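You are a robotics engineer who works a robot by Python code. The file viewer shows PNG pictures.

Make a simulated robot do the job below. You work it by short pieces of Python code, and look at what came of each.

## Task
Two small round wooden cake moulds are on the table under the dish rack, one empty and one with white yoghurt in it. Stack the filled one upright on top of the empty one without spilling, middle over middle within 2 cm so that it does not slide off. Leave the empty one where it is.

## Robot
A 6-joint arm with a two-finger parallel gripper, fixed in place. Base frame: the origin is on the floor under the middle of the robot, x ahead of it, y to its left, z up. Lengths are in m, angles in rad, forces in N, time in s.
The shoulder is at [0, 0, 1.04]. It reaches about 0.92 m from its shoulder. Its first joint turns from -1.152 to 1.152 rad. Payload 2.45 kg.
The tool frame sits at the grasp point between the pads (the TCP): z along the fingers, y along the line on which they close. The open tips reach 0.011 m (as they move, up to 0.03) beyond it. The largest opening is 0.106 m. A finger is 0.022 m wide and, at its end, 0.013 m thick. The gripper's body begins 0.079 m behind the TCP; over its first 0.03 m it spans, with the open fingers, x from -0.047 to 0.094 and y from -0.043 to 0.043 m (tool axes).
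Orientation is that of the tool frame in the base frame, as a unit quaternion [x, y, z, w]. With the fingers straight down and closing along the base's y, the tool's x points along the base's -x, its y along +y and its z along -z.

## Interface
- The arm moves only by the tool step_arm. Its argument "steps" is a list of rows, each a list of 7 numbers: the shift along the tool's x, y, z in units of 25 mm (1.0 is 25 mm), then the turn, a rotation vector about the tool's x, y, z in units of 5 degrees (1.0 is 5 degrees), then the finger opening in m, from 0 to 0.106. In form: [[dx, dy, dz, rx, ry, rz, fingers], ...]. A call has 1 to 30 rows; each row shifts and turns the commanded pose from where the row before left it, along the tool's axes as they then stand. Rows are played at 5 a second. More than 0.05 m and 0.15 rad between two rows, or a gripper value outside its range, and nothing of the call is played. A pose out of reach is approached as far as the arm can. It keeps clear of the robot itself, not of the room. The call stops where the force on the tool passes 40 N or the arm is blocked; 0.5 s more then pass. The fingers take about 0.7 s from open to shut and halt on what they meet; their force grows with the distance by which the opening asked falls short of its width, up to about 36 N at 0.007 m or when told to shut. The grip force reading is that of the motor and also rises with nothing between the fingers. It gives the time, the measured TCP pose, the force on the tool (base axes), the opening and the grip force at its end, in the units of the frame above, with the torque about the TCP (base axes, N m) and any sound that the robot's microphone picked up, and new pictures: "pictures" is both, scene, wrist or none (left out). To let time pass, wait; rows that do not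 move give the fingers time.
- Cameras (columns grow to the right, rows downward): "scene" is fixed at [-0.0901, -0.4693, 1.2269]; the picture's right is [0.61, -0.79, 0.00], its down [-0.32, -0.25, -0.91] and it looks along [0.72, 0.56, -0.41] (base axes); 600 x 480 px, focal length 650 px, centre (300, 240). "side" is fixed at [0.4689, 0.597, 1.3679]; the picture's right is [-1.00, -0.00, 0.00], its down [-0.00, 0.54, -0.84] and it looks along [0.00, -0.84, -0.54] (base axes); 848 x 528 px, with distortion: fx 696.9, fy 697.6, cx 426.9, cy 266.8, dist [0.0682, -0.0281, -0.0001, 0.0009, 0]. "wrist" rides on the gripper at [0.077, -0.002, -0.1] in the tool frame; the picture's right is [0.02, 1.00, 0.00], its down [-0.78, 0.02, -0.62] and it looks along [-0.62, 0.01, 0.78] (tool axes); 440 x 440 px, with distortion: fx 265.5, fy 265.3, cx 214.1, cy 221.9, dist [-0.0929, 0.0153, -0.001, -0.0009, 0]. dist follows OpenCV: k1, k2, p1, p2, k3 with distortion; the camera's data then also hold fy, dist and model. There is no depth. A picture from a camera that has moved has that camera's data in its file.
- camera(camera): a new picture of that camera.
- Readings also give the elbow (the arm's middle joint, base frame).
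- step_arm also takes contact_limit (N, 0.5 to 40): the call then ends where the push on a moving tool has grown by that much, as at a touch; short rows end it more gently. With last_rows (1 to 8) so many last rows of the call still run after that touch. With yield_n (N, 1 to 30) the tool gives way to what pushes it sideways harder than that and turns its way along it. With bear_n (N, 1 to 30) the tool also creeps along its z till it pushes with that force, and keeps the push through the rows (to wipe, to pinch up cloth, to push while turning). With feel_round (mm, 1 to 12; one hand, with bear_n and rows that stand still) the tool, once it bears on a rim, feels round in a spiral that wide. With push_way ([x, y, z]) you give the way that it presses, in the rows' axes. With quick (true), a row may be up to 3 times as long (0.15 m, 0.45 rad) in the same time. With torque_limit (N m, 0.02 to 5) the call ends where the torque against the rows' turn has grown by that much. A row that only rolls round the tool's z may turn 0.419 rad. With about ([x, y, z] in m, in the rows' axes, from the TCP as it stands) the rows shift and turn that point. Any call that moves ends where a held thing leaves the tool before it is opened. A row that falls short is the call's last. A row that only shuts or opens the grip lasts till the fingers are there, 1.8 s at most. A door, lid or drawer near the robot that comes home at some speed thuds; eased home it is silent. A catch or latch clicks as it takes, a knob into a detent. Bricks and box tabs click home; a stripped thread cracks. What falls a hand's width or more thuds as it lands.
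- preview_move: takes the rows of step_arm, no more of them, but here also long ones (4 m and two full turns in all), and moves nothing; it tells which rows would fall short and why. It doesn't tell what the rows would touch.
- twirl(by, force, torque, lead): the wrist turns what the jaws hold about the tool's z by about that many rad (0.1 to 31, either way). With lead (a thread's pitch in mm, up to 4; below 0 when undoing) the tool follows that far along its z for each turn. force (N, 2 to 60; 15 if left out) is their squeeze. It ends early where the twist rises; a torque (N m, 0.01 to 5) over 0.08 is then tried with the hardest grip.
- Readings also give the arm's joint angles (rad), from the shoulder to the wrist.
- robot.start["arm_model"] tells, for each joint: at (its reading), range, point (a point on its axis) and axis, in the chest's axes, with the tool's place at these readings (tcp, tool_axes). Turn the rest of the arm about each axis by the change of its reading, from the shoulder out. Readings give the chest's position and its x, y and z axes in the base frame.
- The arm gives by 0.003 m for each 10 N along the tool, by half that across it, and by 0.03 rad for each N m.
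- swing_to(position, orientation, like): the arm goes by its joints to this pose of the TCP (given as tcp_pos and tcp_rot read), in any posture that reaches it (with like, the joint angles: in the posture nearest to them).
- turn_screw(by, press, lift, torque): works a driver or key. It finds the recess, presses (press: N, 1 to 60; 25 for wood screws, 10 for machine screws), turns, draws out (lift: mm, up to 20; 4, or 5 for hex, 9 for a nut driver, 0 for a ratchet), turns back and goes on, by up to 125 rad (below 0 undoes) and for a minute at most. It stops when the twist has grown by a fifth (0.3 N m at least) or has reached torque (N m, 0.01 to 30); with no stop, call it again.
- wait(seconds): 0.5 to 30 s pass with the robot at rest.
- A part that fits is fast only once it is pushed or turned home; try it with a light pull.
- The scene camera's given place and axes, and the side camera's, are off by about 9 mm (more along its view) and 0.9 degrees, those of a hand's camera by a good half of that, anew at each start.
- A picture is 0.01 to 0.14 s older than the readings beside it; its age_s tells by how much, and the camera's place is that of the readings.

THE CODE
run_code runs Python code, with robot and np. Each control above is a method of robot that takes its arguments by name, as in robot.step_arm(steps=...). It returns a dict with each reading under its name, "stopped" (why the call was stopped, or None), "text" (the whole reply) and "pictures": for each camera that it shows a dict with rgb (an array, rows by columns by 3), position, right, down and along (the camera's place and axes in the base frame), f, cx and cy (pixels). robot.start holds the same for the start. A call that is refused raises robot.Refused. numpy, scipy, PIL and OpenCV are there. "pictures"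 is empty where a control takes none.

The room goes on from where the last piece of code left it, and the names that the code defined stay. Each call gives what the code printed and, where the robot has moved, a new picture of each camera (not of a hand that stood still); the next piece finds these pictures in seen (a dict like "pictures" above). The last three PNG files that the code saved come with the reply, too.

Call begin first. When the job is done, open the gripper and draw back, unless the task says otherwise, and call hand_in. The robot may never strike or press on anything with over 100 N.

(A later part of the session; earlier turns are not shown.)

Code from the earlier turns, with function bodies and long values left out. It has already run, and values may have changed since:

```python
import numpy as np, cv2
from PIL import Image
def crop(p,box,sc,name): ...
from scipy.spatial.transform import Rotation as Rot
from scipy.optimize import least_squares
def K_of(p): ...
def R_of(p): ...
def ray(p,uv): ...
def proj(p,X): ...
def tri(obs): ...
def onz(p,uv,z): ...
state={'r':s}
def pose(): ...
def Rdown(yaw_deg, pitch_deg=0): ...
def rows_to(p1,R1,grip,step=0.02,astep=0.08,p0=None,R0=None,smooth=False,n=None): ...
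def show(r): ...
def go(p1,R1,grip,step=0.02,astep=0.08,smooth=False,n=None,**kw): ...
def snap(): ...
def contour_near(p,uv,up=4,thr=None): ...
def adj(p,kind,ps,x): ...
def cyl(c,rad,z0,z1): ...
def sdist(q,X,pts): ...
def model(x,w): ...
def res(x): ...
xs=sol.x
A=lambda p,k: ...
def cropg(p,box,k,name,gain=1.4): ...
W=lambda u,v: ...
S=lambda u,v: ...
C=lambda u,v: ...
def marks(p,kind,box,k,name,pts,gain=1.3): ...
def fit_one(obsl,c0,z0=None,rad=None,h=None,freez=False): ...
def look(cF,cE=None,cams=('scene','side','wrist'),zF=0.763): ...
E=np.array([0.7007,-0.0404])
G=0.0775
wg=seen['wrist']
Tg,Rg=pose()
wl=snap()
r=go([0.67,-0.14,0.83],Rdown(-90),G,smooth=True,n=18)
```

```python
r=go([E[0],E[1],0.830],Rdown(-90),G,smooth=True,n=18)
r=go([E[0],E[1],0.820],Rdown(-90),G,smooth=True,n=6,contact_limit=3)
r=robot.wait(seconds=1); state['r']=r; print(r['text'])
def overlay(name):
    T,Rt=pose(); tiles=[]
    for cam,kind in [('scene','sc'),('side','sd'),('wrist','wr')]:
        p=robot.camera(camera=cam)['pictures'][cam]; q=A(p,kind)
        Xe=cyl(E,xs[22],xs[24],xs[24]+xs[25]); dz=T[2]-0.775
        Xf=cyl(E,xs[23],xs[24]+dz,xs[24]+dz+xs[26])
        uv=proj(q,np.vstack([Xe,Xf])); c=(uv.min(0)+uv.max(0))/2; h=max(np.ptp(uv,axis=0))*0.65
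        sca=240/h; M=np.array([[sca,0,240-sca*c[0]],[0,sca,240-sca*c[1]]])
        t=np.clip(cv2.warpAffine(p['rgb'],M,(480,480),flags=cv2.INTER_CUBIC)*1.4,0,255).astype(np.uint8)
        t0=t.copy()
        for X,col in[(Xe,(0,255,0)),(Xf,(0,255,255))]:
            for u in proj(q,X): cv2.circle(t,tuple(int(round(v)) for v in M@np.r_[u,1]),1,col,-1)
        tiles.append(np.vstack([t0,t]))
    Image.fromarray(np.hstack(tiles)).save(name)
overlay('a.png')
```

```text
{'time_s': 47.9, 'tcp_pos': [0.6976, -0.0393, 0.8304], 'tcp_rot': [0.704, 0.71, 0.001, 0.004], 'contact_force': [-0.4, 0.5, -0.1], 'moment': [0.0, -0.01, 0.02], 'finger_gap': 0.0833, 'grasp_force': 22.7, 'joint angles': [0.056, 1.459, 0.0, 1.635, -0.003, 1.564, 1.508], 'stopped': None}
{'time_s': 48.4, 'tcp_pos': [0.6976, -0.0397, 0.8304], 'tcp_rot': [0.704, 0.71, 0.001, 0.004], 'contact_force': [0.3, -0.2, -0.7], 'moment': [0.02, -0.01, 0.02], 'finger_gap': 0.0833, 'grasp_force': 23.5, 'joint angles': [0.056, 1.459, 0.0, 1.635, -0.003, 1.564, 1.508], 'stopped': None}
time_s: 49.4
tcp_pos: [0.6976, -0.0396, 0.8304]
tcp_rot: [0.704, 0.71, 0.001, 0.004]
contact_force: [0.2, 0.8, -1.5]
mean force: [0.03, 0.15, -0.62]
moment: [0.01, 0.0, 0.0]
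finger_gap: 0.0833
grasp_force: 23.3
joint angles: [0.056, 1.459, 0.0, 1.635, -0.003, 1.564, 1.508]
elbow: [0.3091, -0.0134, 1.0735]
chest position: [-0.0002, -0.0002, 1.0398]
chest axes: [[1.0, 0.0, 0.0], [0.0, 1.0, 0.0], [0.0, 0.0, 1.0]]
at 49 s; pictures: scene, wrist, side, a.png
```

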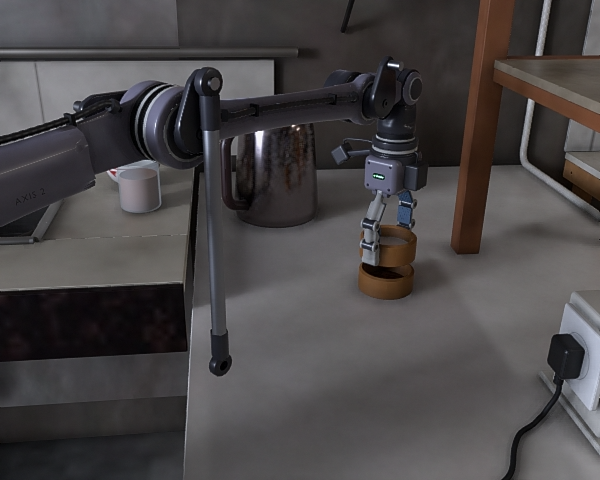

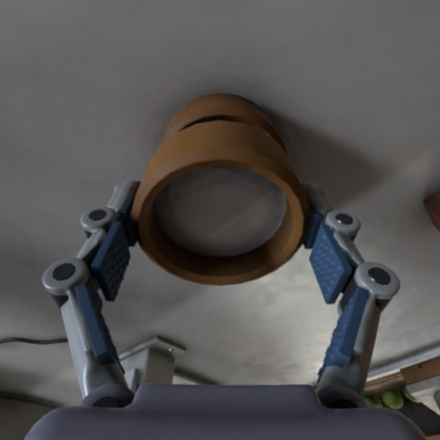

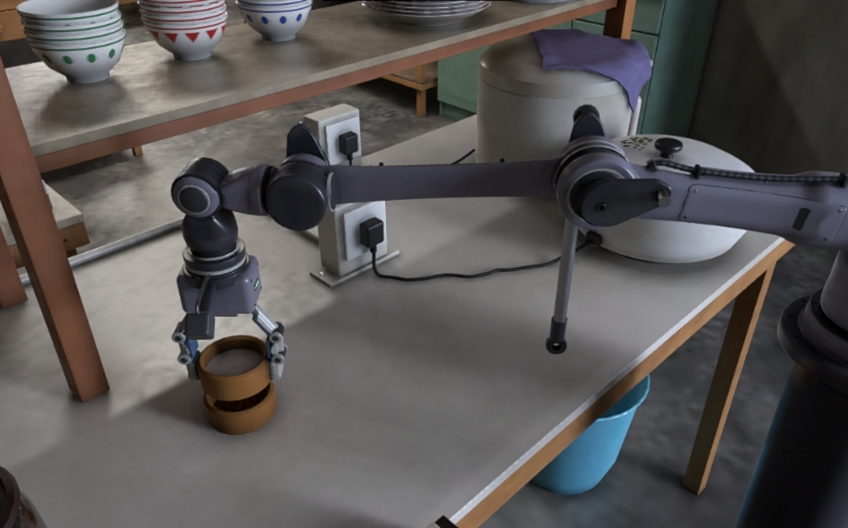

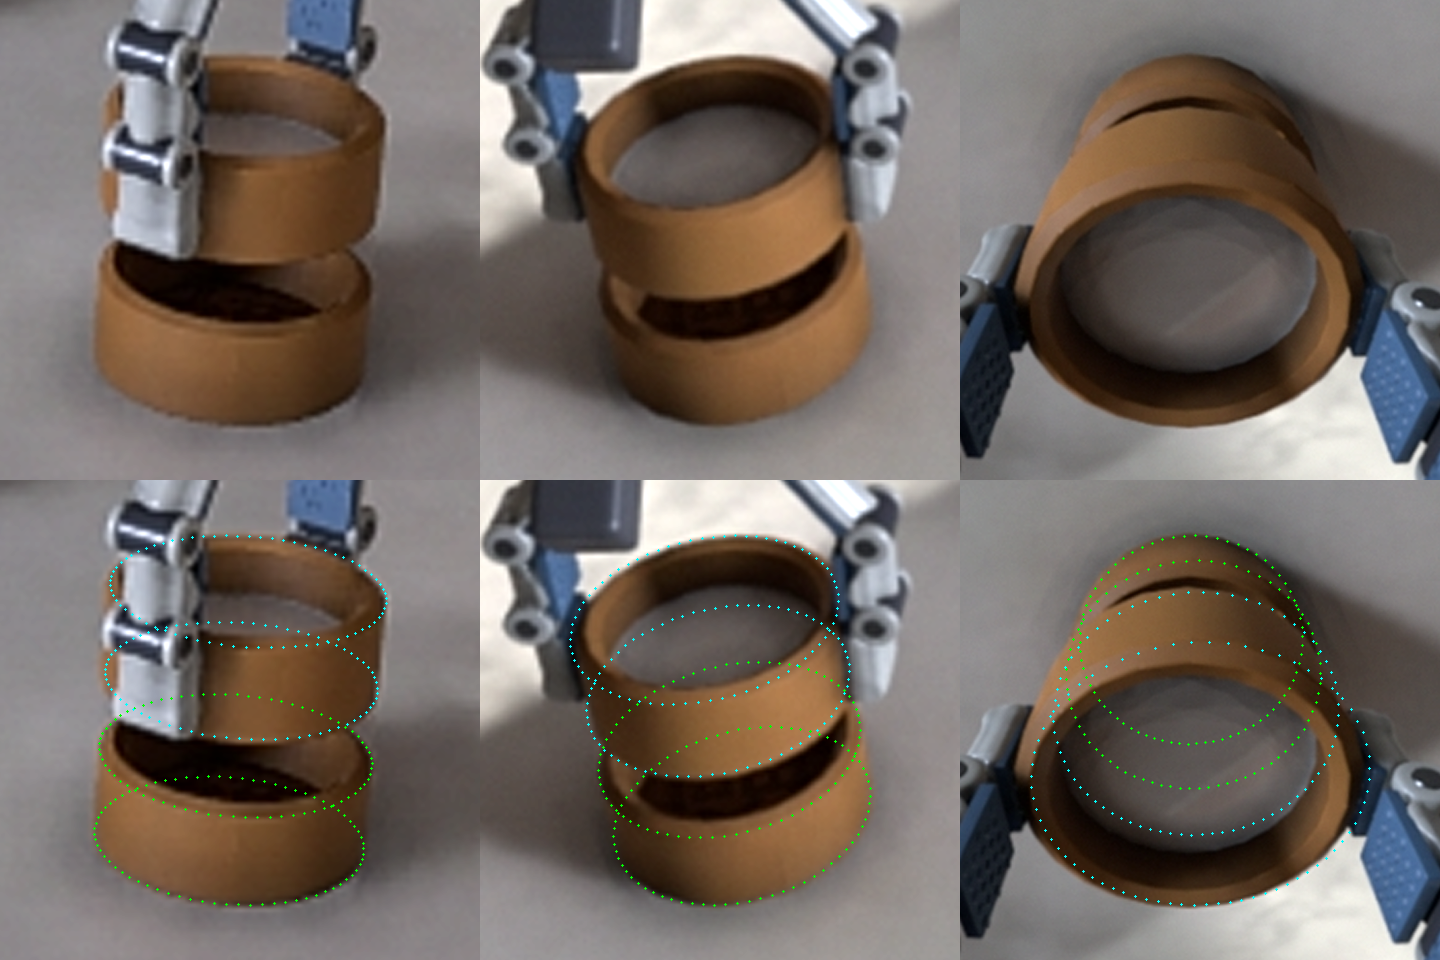

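```python
rad=np.r_[E/np.linalg.norm(E),0]; left=np.array([-rad[1],rad[0],0])
def Rlean(a): return Rot.from_rotvec(-np.radians(a)*left)*Rdown(-90)
up_in_tool=Rg.inv().apply([0,0,1])
for a in (0,0.5,1.0,1.5,2.0,2.5):
    upv=Rlean(a).apply(up_in_tool)
    rows=rows_to([E[0],E[1],0.803],Rlean(a),G,n=6)
    print(a,'mould tilt',np.degrees(upv[:2]).round(2),'|',robot.preview_move(steps=rows)['text'])
```

```text
0 mould tilt [ 0.41 -0.24] | would fall short: row 3 (row 3: joint 2 at its end (1 is at the shoulder); short by 0.005 m and 0.0 rad; no clear posture reaches the last pose from here; it does with the tool turned by [0.0, -0.262, 0.0] rad about the base axes)
0.5 mould tilt [-0.09 -0.21] | would fall short: row 5 (row 5: joint 2 at its end (1 is at the shoulder); short by 0.006 m and 0.0 rad; no clear posture reaches the last pose from here; it does with the tool turned by [0.0, -0.262, 0.0] rad about the base axes)
1.0 mould tilt [-0.59 -0.19] | would fall short: row 6 (row 6: joint 2 at its end (1 is at the shoulder); short by 0.005 m and 0.0 rad; no clear posture reaches the last pose from here; it does with the tool turned by [0.0, -0.262, 0.0] rad about the base axes)
1.5 mould tilt [-1.09 -0.16] | every row is in reach
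2.0 mould tilt [-1.59 -0.13] | every row is in reach
2.5 mould tilt [-2.09 -0.1 ] | every row is in reach
at 49 s; pictures: scene, wrist, side
```

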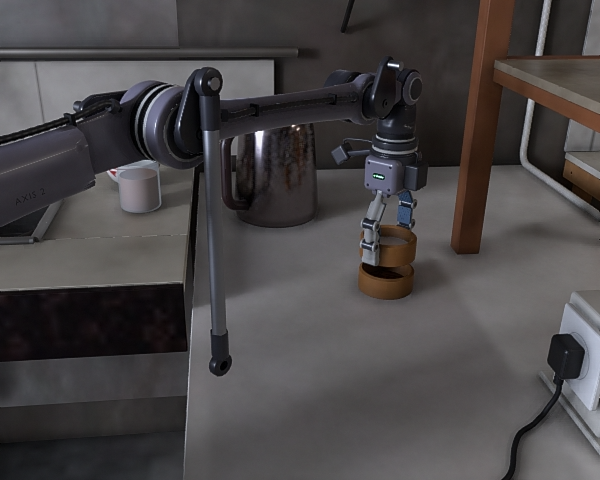

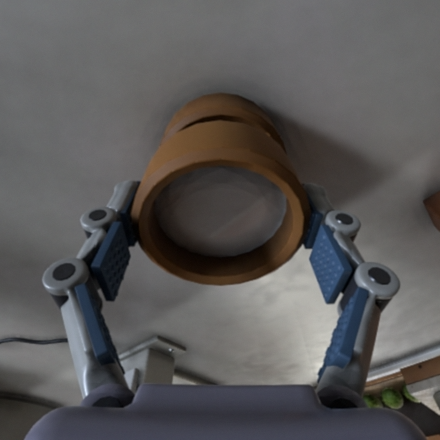

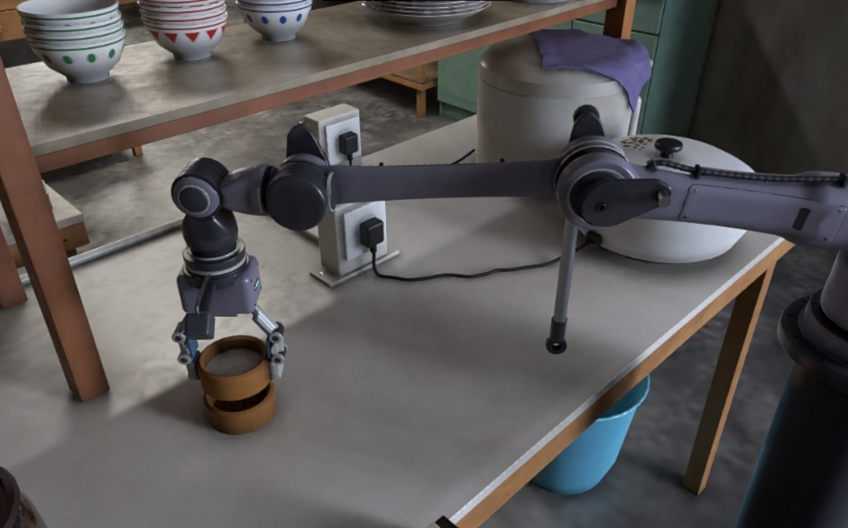

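```python
r=go([0.6995,E[1],0.826],Rlean(1.7),G,smooth=True,n=6); print(r['text'].split('\n')[-3:])
r=go([0.6995,E[1],0.815],Rlean(1.7),G,n=6,contact_limit=3); print(r['text'])
T,Rt=pose(); print('tilt',np.degrees(Rt.apply(up_in_tool)[:2]))
overlay('a.png')
```

```text
{'time_s': 50.8, 'tcp_pos': [0.6983, -0.0422, 0.8264], 'tcp_rot': [0.708, 0.706, 0.009, 0.01], 'contact_force': [0.8, 0.0, -0.9], 'moment': [0.0, 0.01, -0.02], 'finger_gap': 0.0833, 'grasp_force': 22.6, 'joint angles': [0.059, 1.426, 0.0, 1.688, 0.0, 1.546, 1.515], 'stopped': None}
["joints allow a turn about the tool's z of: [1.396, -4.538]", 'chest position: [-0.0002, -0.0002, 1.0398]', 'chest axes: [[1.0, 0.0, 0.0], [0.0, 1.0, 0.0], [0.0, 0.0, 1.0]]']
{'time_s': 52.5, 'tcp_pos': [0.6998, -0.0402, 0.813], 'tcp_rot': [0.708, 0.706, 0.009, 0.01], 'contact_force': [-0.7, 0.5, -1.3], 'moment': [-0.01, 0.0, -0.01], 'finger_gap': 0.0833, 'grasp_force': 23.5, 'joint angles': [0.056, 1.457, 0.0, 1.691, 0.0, 1.545, 1.517], 'stopped': None}
time_s: 52.5
tcp_pos: [0.6998, -0.0402, 0.813]
tcp_rot: [0.708, 0.706, 0.009, 0.01]
contact_force: [-0.7, 0.5, -1.3]
moment: [-0.01, 0.0, -0.01]
finger_gap: 0.0833
grasp_force: 23.5
joint angles: [0.056, 1.457, 0.0, 1.691, 0.0, 1.545, 1.517]
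elbow: [0.312, -0.0144, 1.0744]
joints allow a turn about the tool's z of: [1.396, -4.538]
chest position: [-0.0002, -0.0002, 1.0398]
chest axes: [[1.0, 0.0, 0.0], [0.0, 1.0, 0.0], [0.0, 0.0, 1.0]]
tilt [-1.135  -0.1611]
at 53 s; pictures: scene, wrist, side, a.png
```

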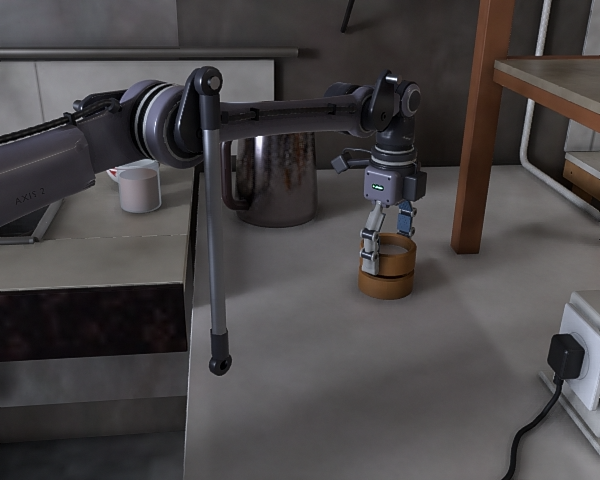

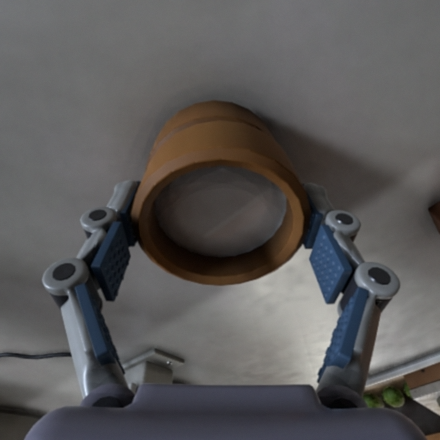

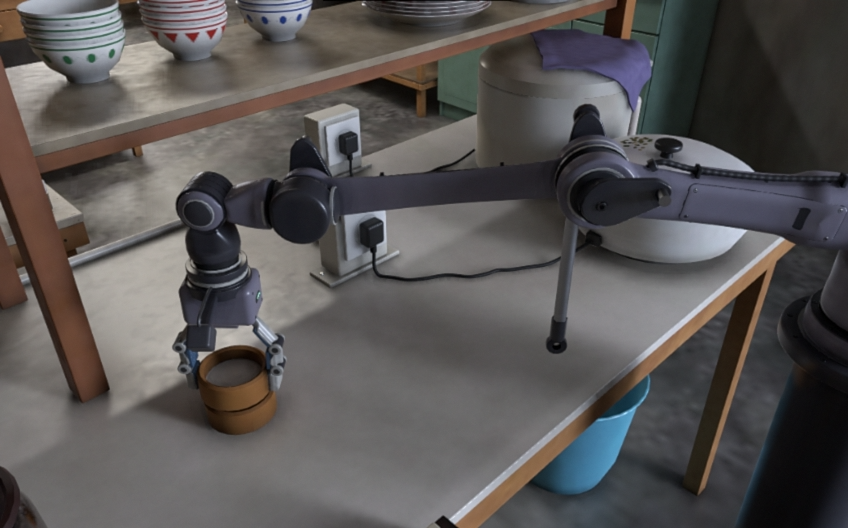

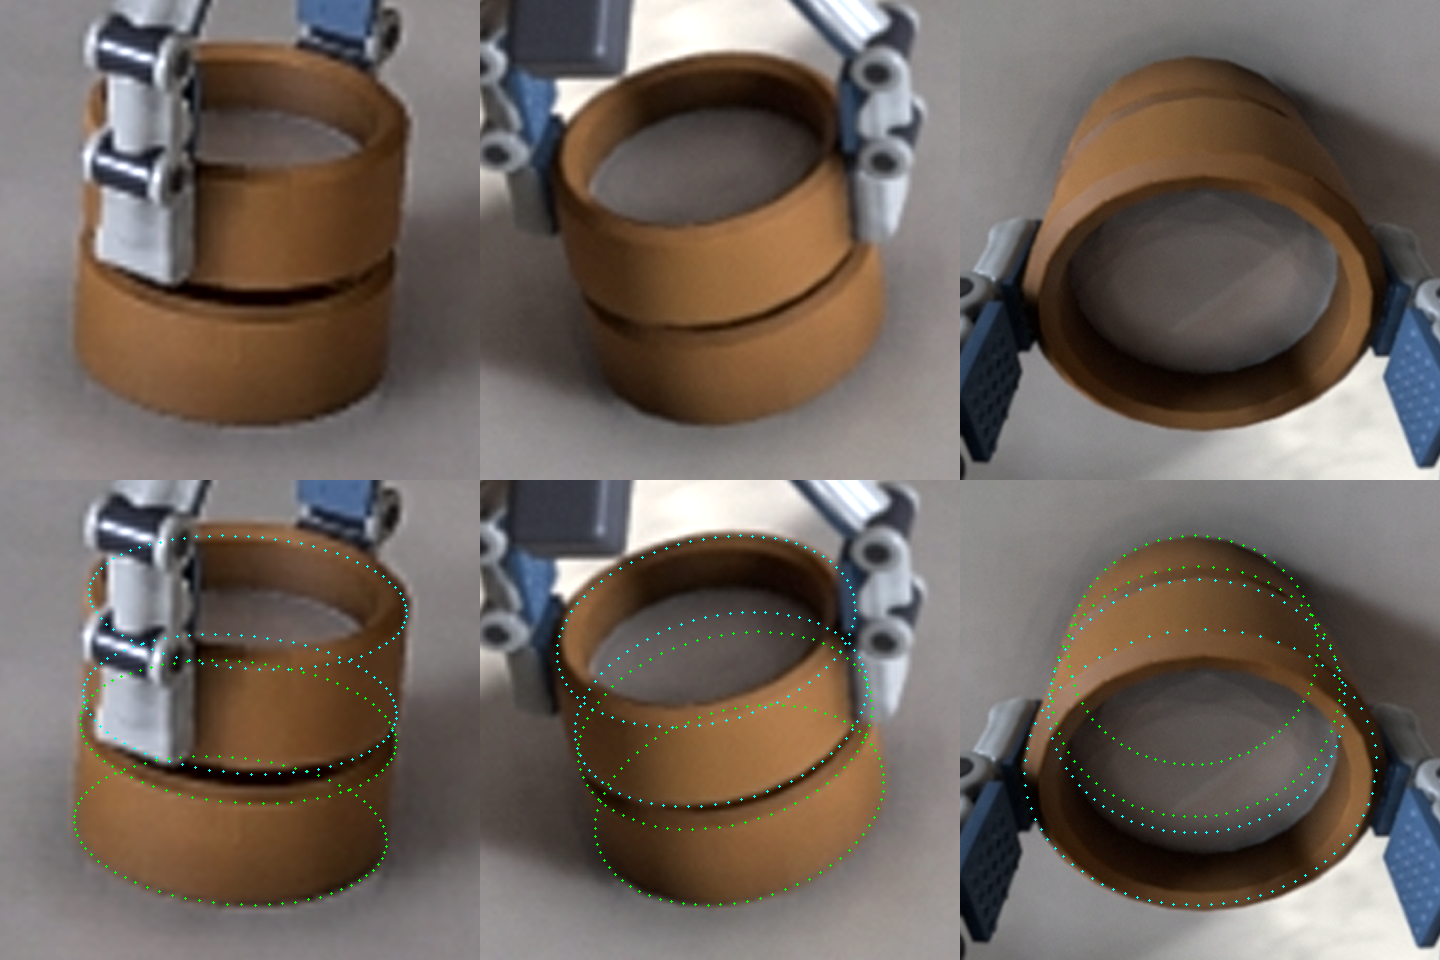

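```python
T,Rt=pose()
r=go([0.6988,T[1],0.802],Rt,G,n=14,contact_limit=2.5); print(r['text'])
r=robot.wait(seconds=1); state['r']=r; print(r['text'])
overlay('a.png')
```

```text
{'time_s': 55.6, 'tcp_pos': [0.7008, -0.0396, 0.806], 'tcp_rot': [0.708, 0.706, 0.009, 0.01], 'contact_force': [-0.2, 0.2, 0.5], 'moment': [0.01, 0.01, 0.02], 'finger_gap': 0.0833, 'grasp_force': 23.3, 'joint angles': [0.056, 1.463, 0.0, 1.717, 0.0, 1.546, 1.517], 'stopped': "stopped in row 13: the force on the tool changed by as much as was asked; the commanded pose now lies on the row's line, as far along as the tool got"}
time_s: 55.6
tcp_pos: [0.7008, -0.0396, 0.806]
tcp_rot: [0.708, 0.706, 0.009, 0.01]
contact_force: [-0.2, 0.2, 0.5]
moment: [0.01, 0.01, 0.02]
finger_gap: 0.0833
grasp_force: 23.3
joint angles: [0.056, 1.463, 0.0, 1.717, 0.0, 1.546, 1.517]
elbow: [0.3076, -0.0163, 1.0719]
joints allow a turn about the tool's z of: [1.396, -4.538]
chest position: [-0.0002, -0.0002, 1.0398]
chest axes: [[1.0, 0.0, 0.0], [0.0, 1.0, 0.0], [0.0, 0.0, 1.0]]
stopped in row 13: the force on the tool changed by as much as was asked; the commanded pose now lies on the row's line, as far along as the tool got
time_s: 56.6
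tcp_pos: [0.7007, -0.0396, 0.806]
tcp_rot: [0.708, 0.706, 0.009, 0.01]
contact_force: [0.6, -0.5, 0.7]
mean force: [0.11, 0.05, 0.22]
moment: [-0.02, 0.03, 0.0]
finger_gap: 0.0833
grasp_force: 23.3
joint angles: [0.056, 1.463, 0.0, 1.717, 0.0, 1.546, 1.517]
elbow: [0.3076, -0.0163, 1.0719]
chest position: [-0.0002, -0.0002, 1.0398]
chest axes: [[1.0, 0.0, 0.0], [0.0, 1.0, 0.0], [0.0, 0.0, 1.0]]
at 57 s; pictures: scene, wrist, side, a.png
```

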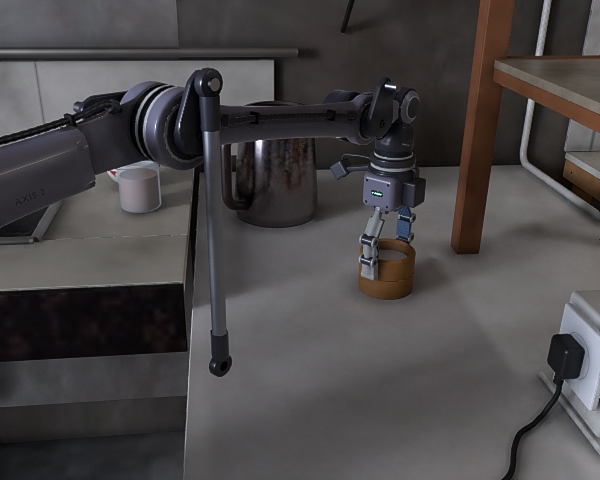

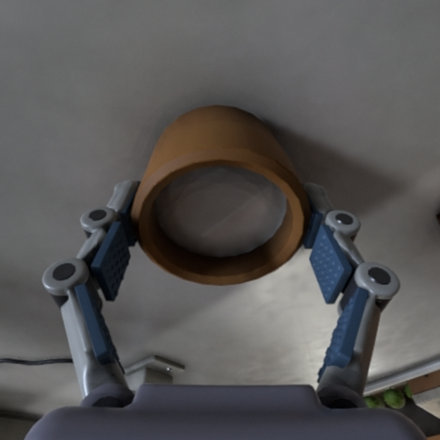

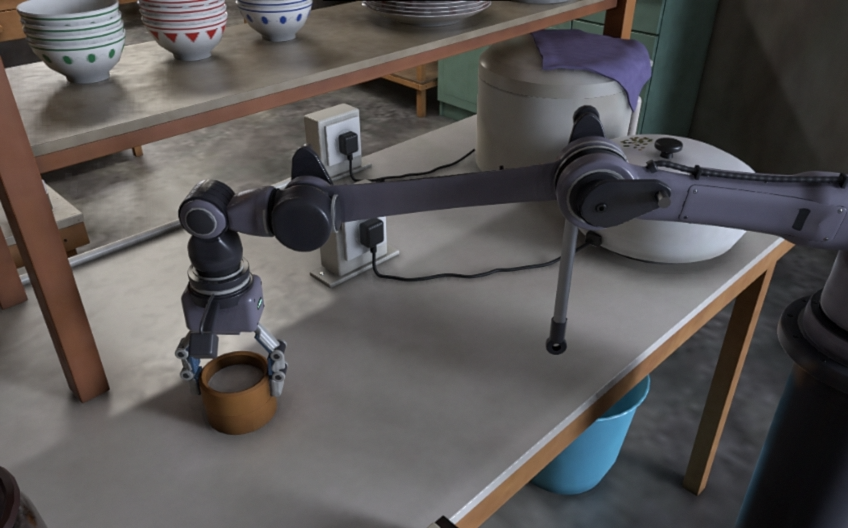

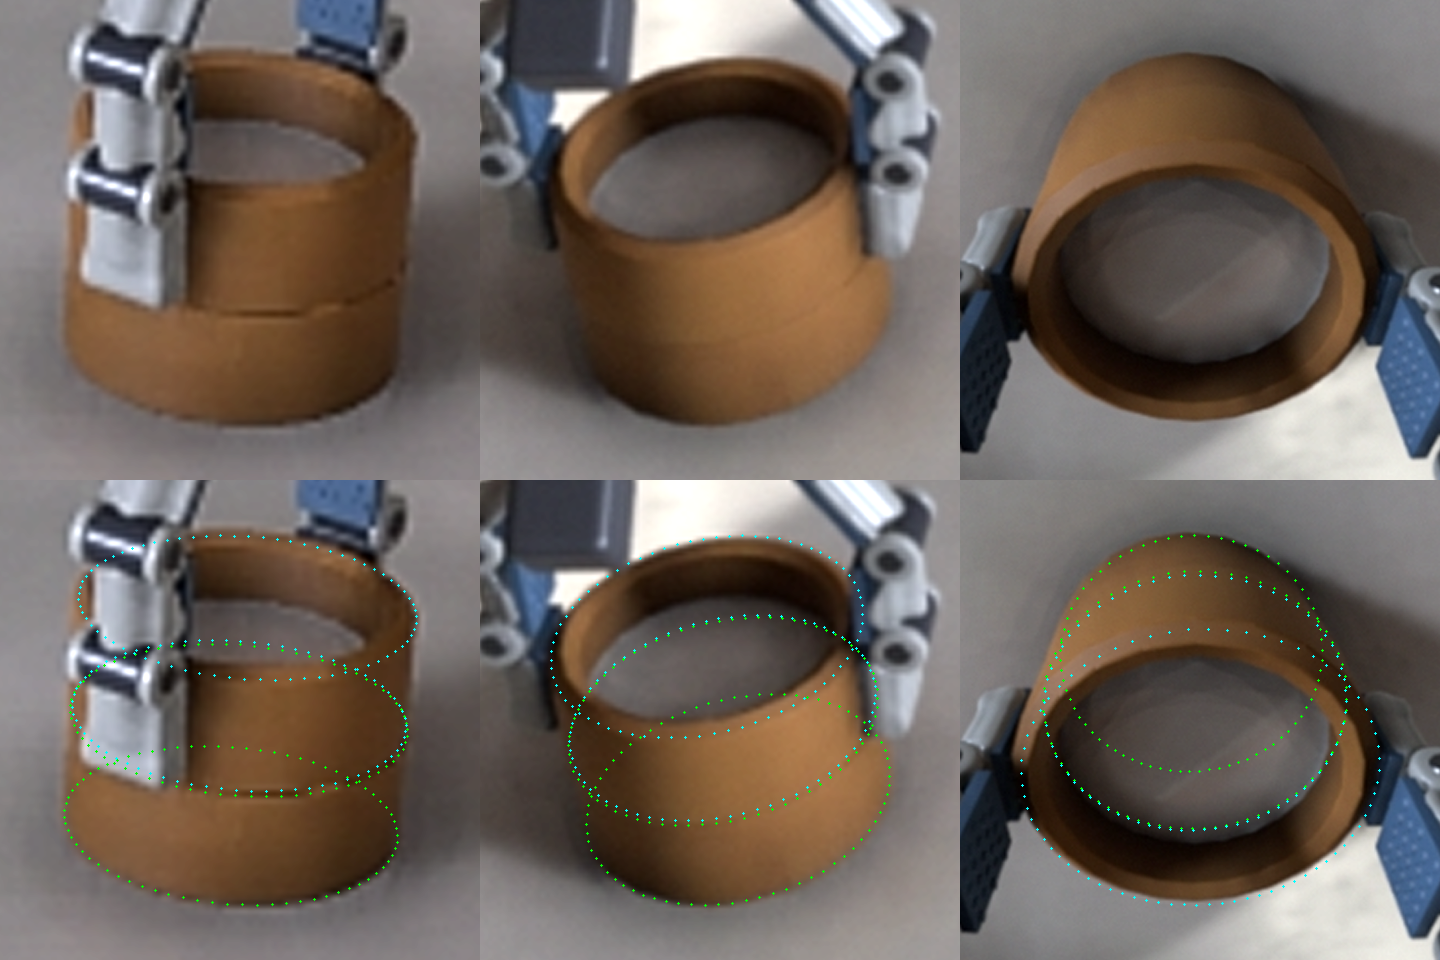

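```python
r=robot.step_arm(steps=[[0,0,0,0,0,0,g] for g in (0.081,0.081,0.0845,0.0845,0.088,0.088,0.093,0.1,0.106,0.106)]); state['r']=r; print(r['text'])
overlay('a.png')
```

```text
time_s: 59.1
tcp_pos: [0.7005, -0.04, 0.8061]
tcp_rot: [0.708, 0.706, 0.011, 0.012]
contact_force: [0.3, 0.0, -0.3]
mean force: [-0.2, 0.1, 0.1]
moment: [0.0, -0.02, -0.03]
finger_gap: 0.1056
grasp_force: 0.1
joint angles: [0.058, 1.436, 0.0, 1.745, 0.002, 1.538, 1.518]
elbow: [0.3122, -0.0192, 1.0844]
joints allow a turn about the tool's z of: [1.396, -4.538]
chest position: [-0.0002, -0.0002, 1.0398]
chest axes: [[1.0, 0.0, 0.0], [0.0, 1.0, 0.0], [0.0, 0.0, 1.0]]
at 59 s; pictures: scene, wrist, side, a.png
```

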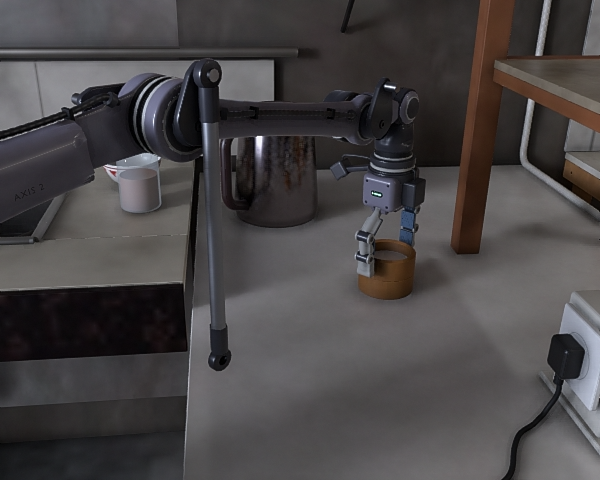

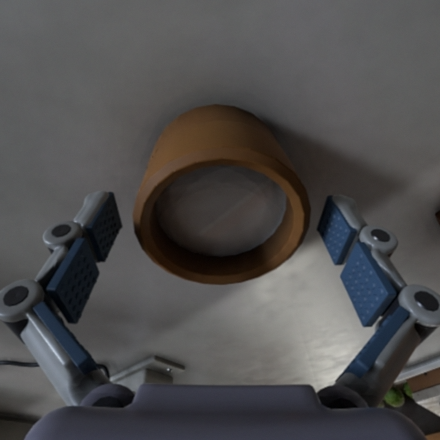

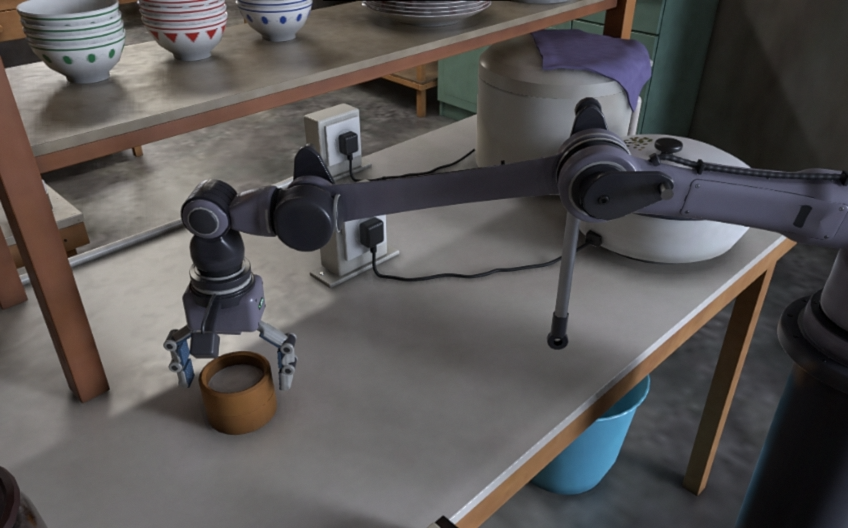

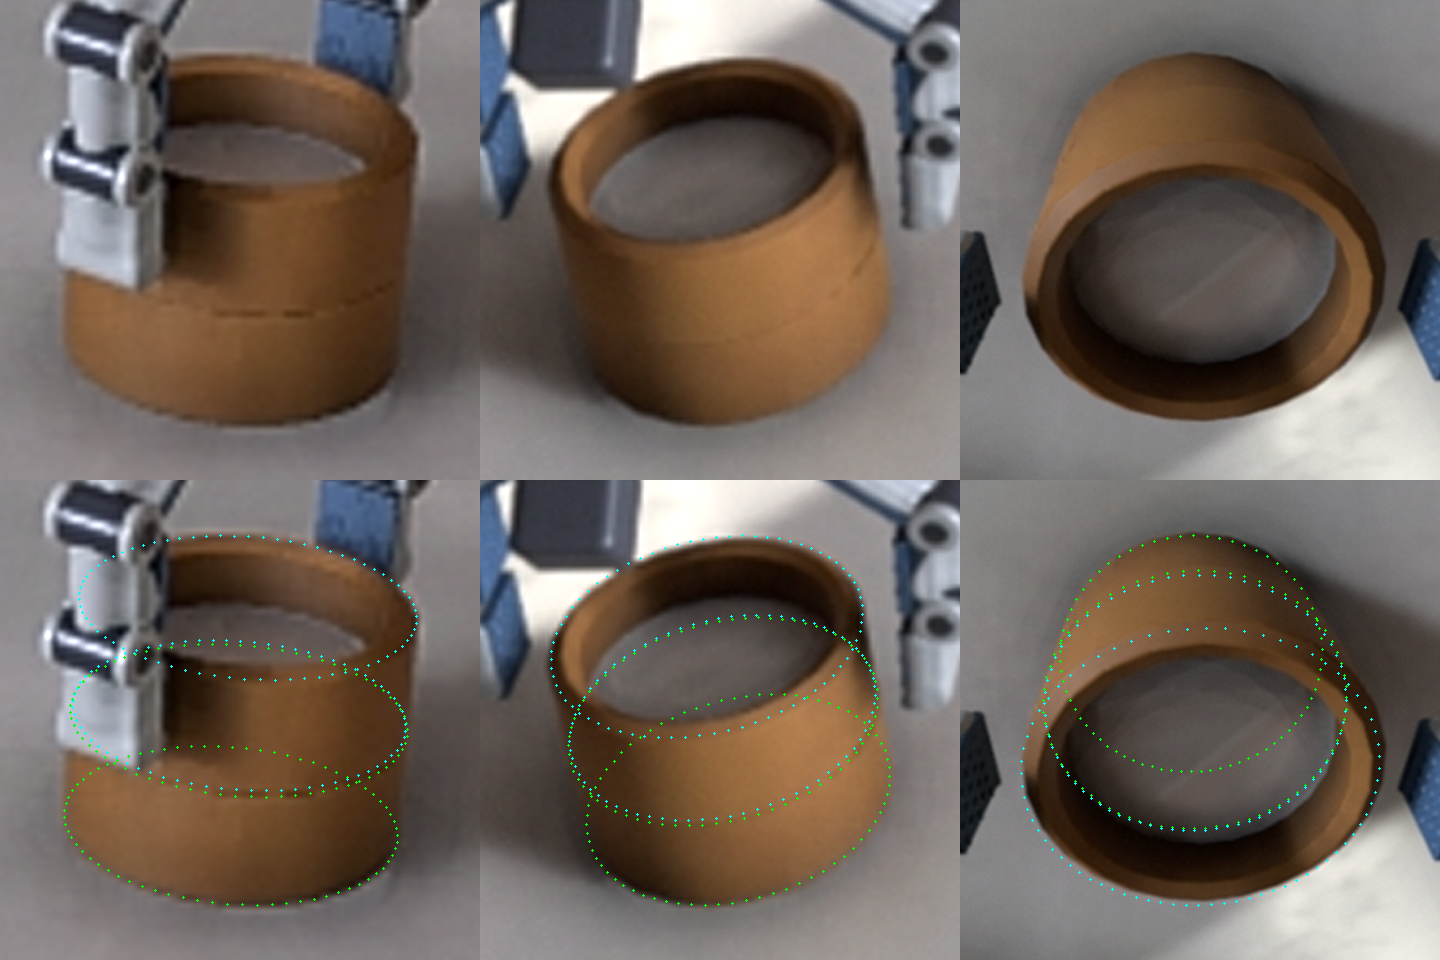

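```python
T,Rt=pose()
r=go([T[0],T[1],0.87],Rt,0.106,smooth=True,step=0.012)
r=go([0.58,-0.03,0.93],Rdown(-90),0.106,smooth=True)
r=robot.wait(seconds=5); state['r']=r; print(r['text'])
ol=[];tiles=[]
for cam,kind in [('scene','sc'),('side','sd'),('wrist','wr')]:
    p=robot.camera(camera=cam)['pictures'][cam]; q=A(p,kind)
    uv=proj(q,np.r_[E,0.778])[0]; ol.append((q,contour_near(p,uv)))
    x,y=uv.astype(int); hh=70
    M=np.array([[3,0,210-3*x],[0,3,210-3*y]],float)
    tiles.append(np.clip(cv2.warpAffine(p['rgb'],M,(420,420),flags=cv2.INTER_CUBIC)*1.3,0,255).astype(np.uint8))
Image.fromarray(np.hstack(tiles)).save('a.png')
def rs(c):
    X=np.vstack([cyl(c[:2],xs[22],xs[24],xs[24]+xs[25]),cyl(c[2:4],xs[23],c[4],c[4]+xs[26])])
    return np.concatenate([sdist(q,X,pts)-xs[27] for q,pts in ol])
so=least_squares(rs,np.r_[E,E,0.778],loss='cauchy',x_scale=0.002)
print(so.x,'offset mm',1000*np.linalg.norm(so.x[:2]-so.x[2:4]),'empty moved mm',1000*np.linalg.norm(so.x[:2]-xs[18:20]),np.median(np.abs(so.fun)))
```

```text
{'time_s': 61.0, 'tcp_pos': [0.6976, -0.0388, 0.868], 'tcp_rot': [0.708, 0.706, 0.011, 0.012], 'contact_force': [0.1, 0.1, -0.3], 'moment': [0.02, 0.0, 0.01], 'finger_gap': 0.1056, 'grasp_force': 0.0, 'joint angles': [0.058, 1.354, 0.0, 1.613, 0.002, 1.538, 1.517], 'stopped': None}
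{'time_s': 63.3, 'tcp_pos': [0.5811, -0.0314, 0.9319], 'tcp_rot': [0.705, 0.709, 0.0, 0.002], 'contact_force': [-0.1, -0.4, -1.0], 'moment': [0.01, 0.03, 0.0], 'finger_gap': 0.1056, 'grasp_force': 0.1, 'joint angles': [0.052, 0.759, 0.0, 1.955, -0.002, 1.569, 1.513], 'stopped': None}
time_s: 68.3
tcp_pos: [0.5814, -0.0315, 0.9318]
tcp_rot: [0.705, 0.709, -0.001, 0.001]
contact_force: [-0.2, 0.3, 0.4]
mean force: [-0.03, -0.04, -0.06]
moment: [0.01, 0.0, -0.04]
finger_gap: 0.1056
grasp_force: 0.1
joint angles: [0.054, 0.761, 0.0, 1.953, -0.002, 1.571, 1.513]
elbow: [0.2141, -0.0115, 1.2645]
chest position: [-0.0002, -0.0002, 1.0398]
chest axes: [[1.0, 0.0, 0.0], [0.0, 1.0, 0.0], [0.0, 0.0, 1.0]]
[ 0.7009 -0.0405  0.7016 -0.0396  0.7783] offset mm 1.1443292804154543 empty moved mm 0.18160998488453417 0.18300374628227367
at 68 s; pictures: scene, wrist, side, a.png
```

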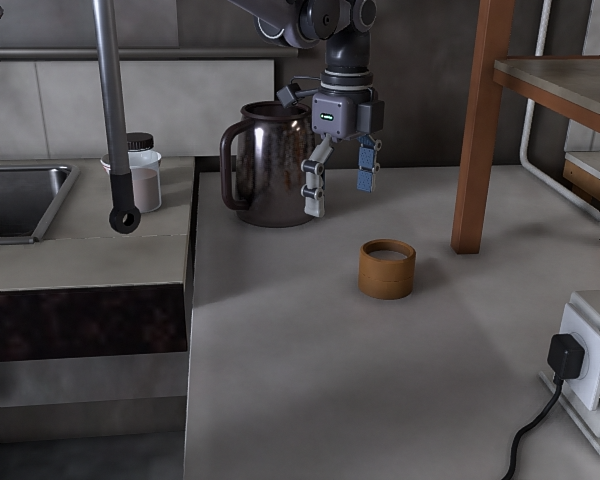

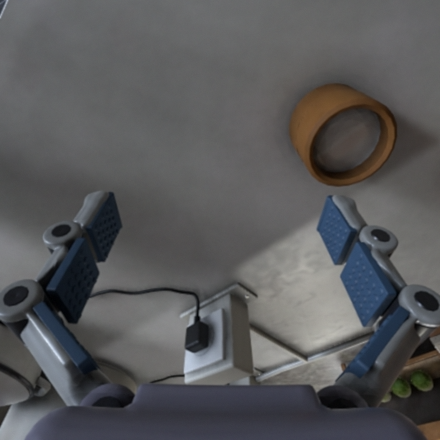

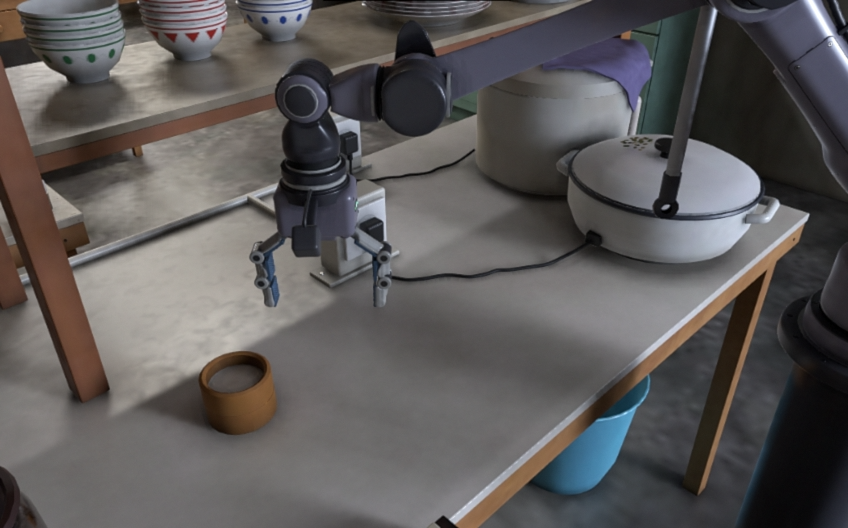

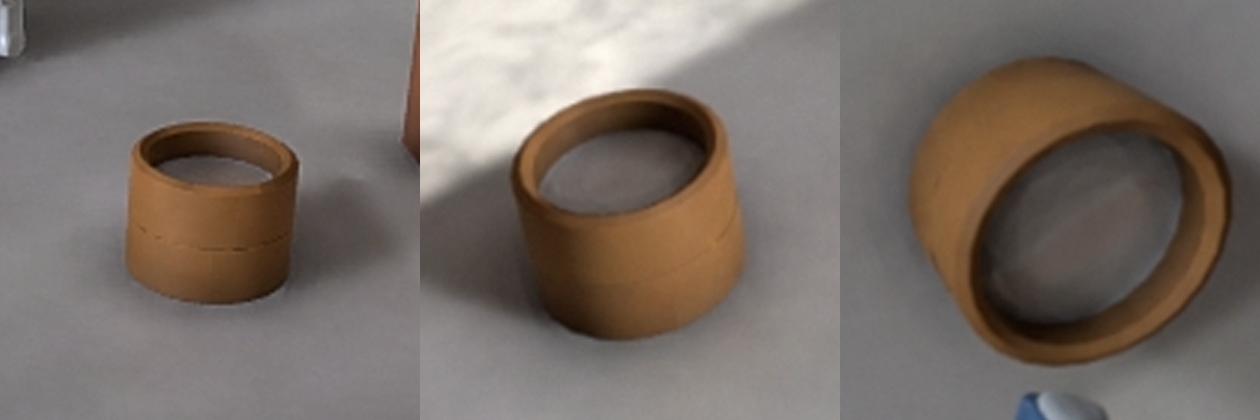

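Request:
hand_in()

```text
Handed in.
```

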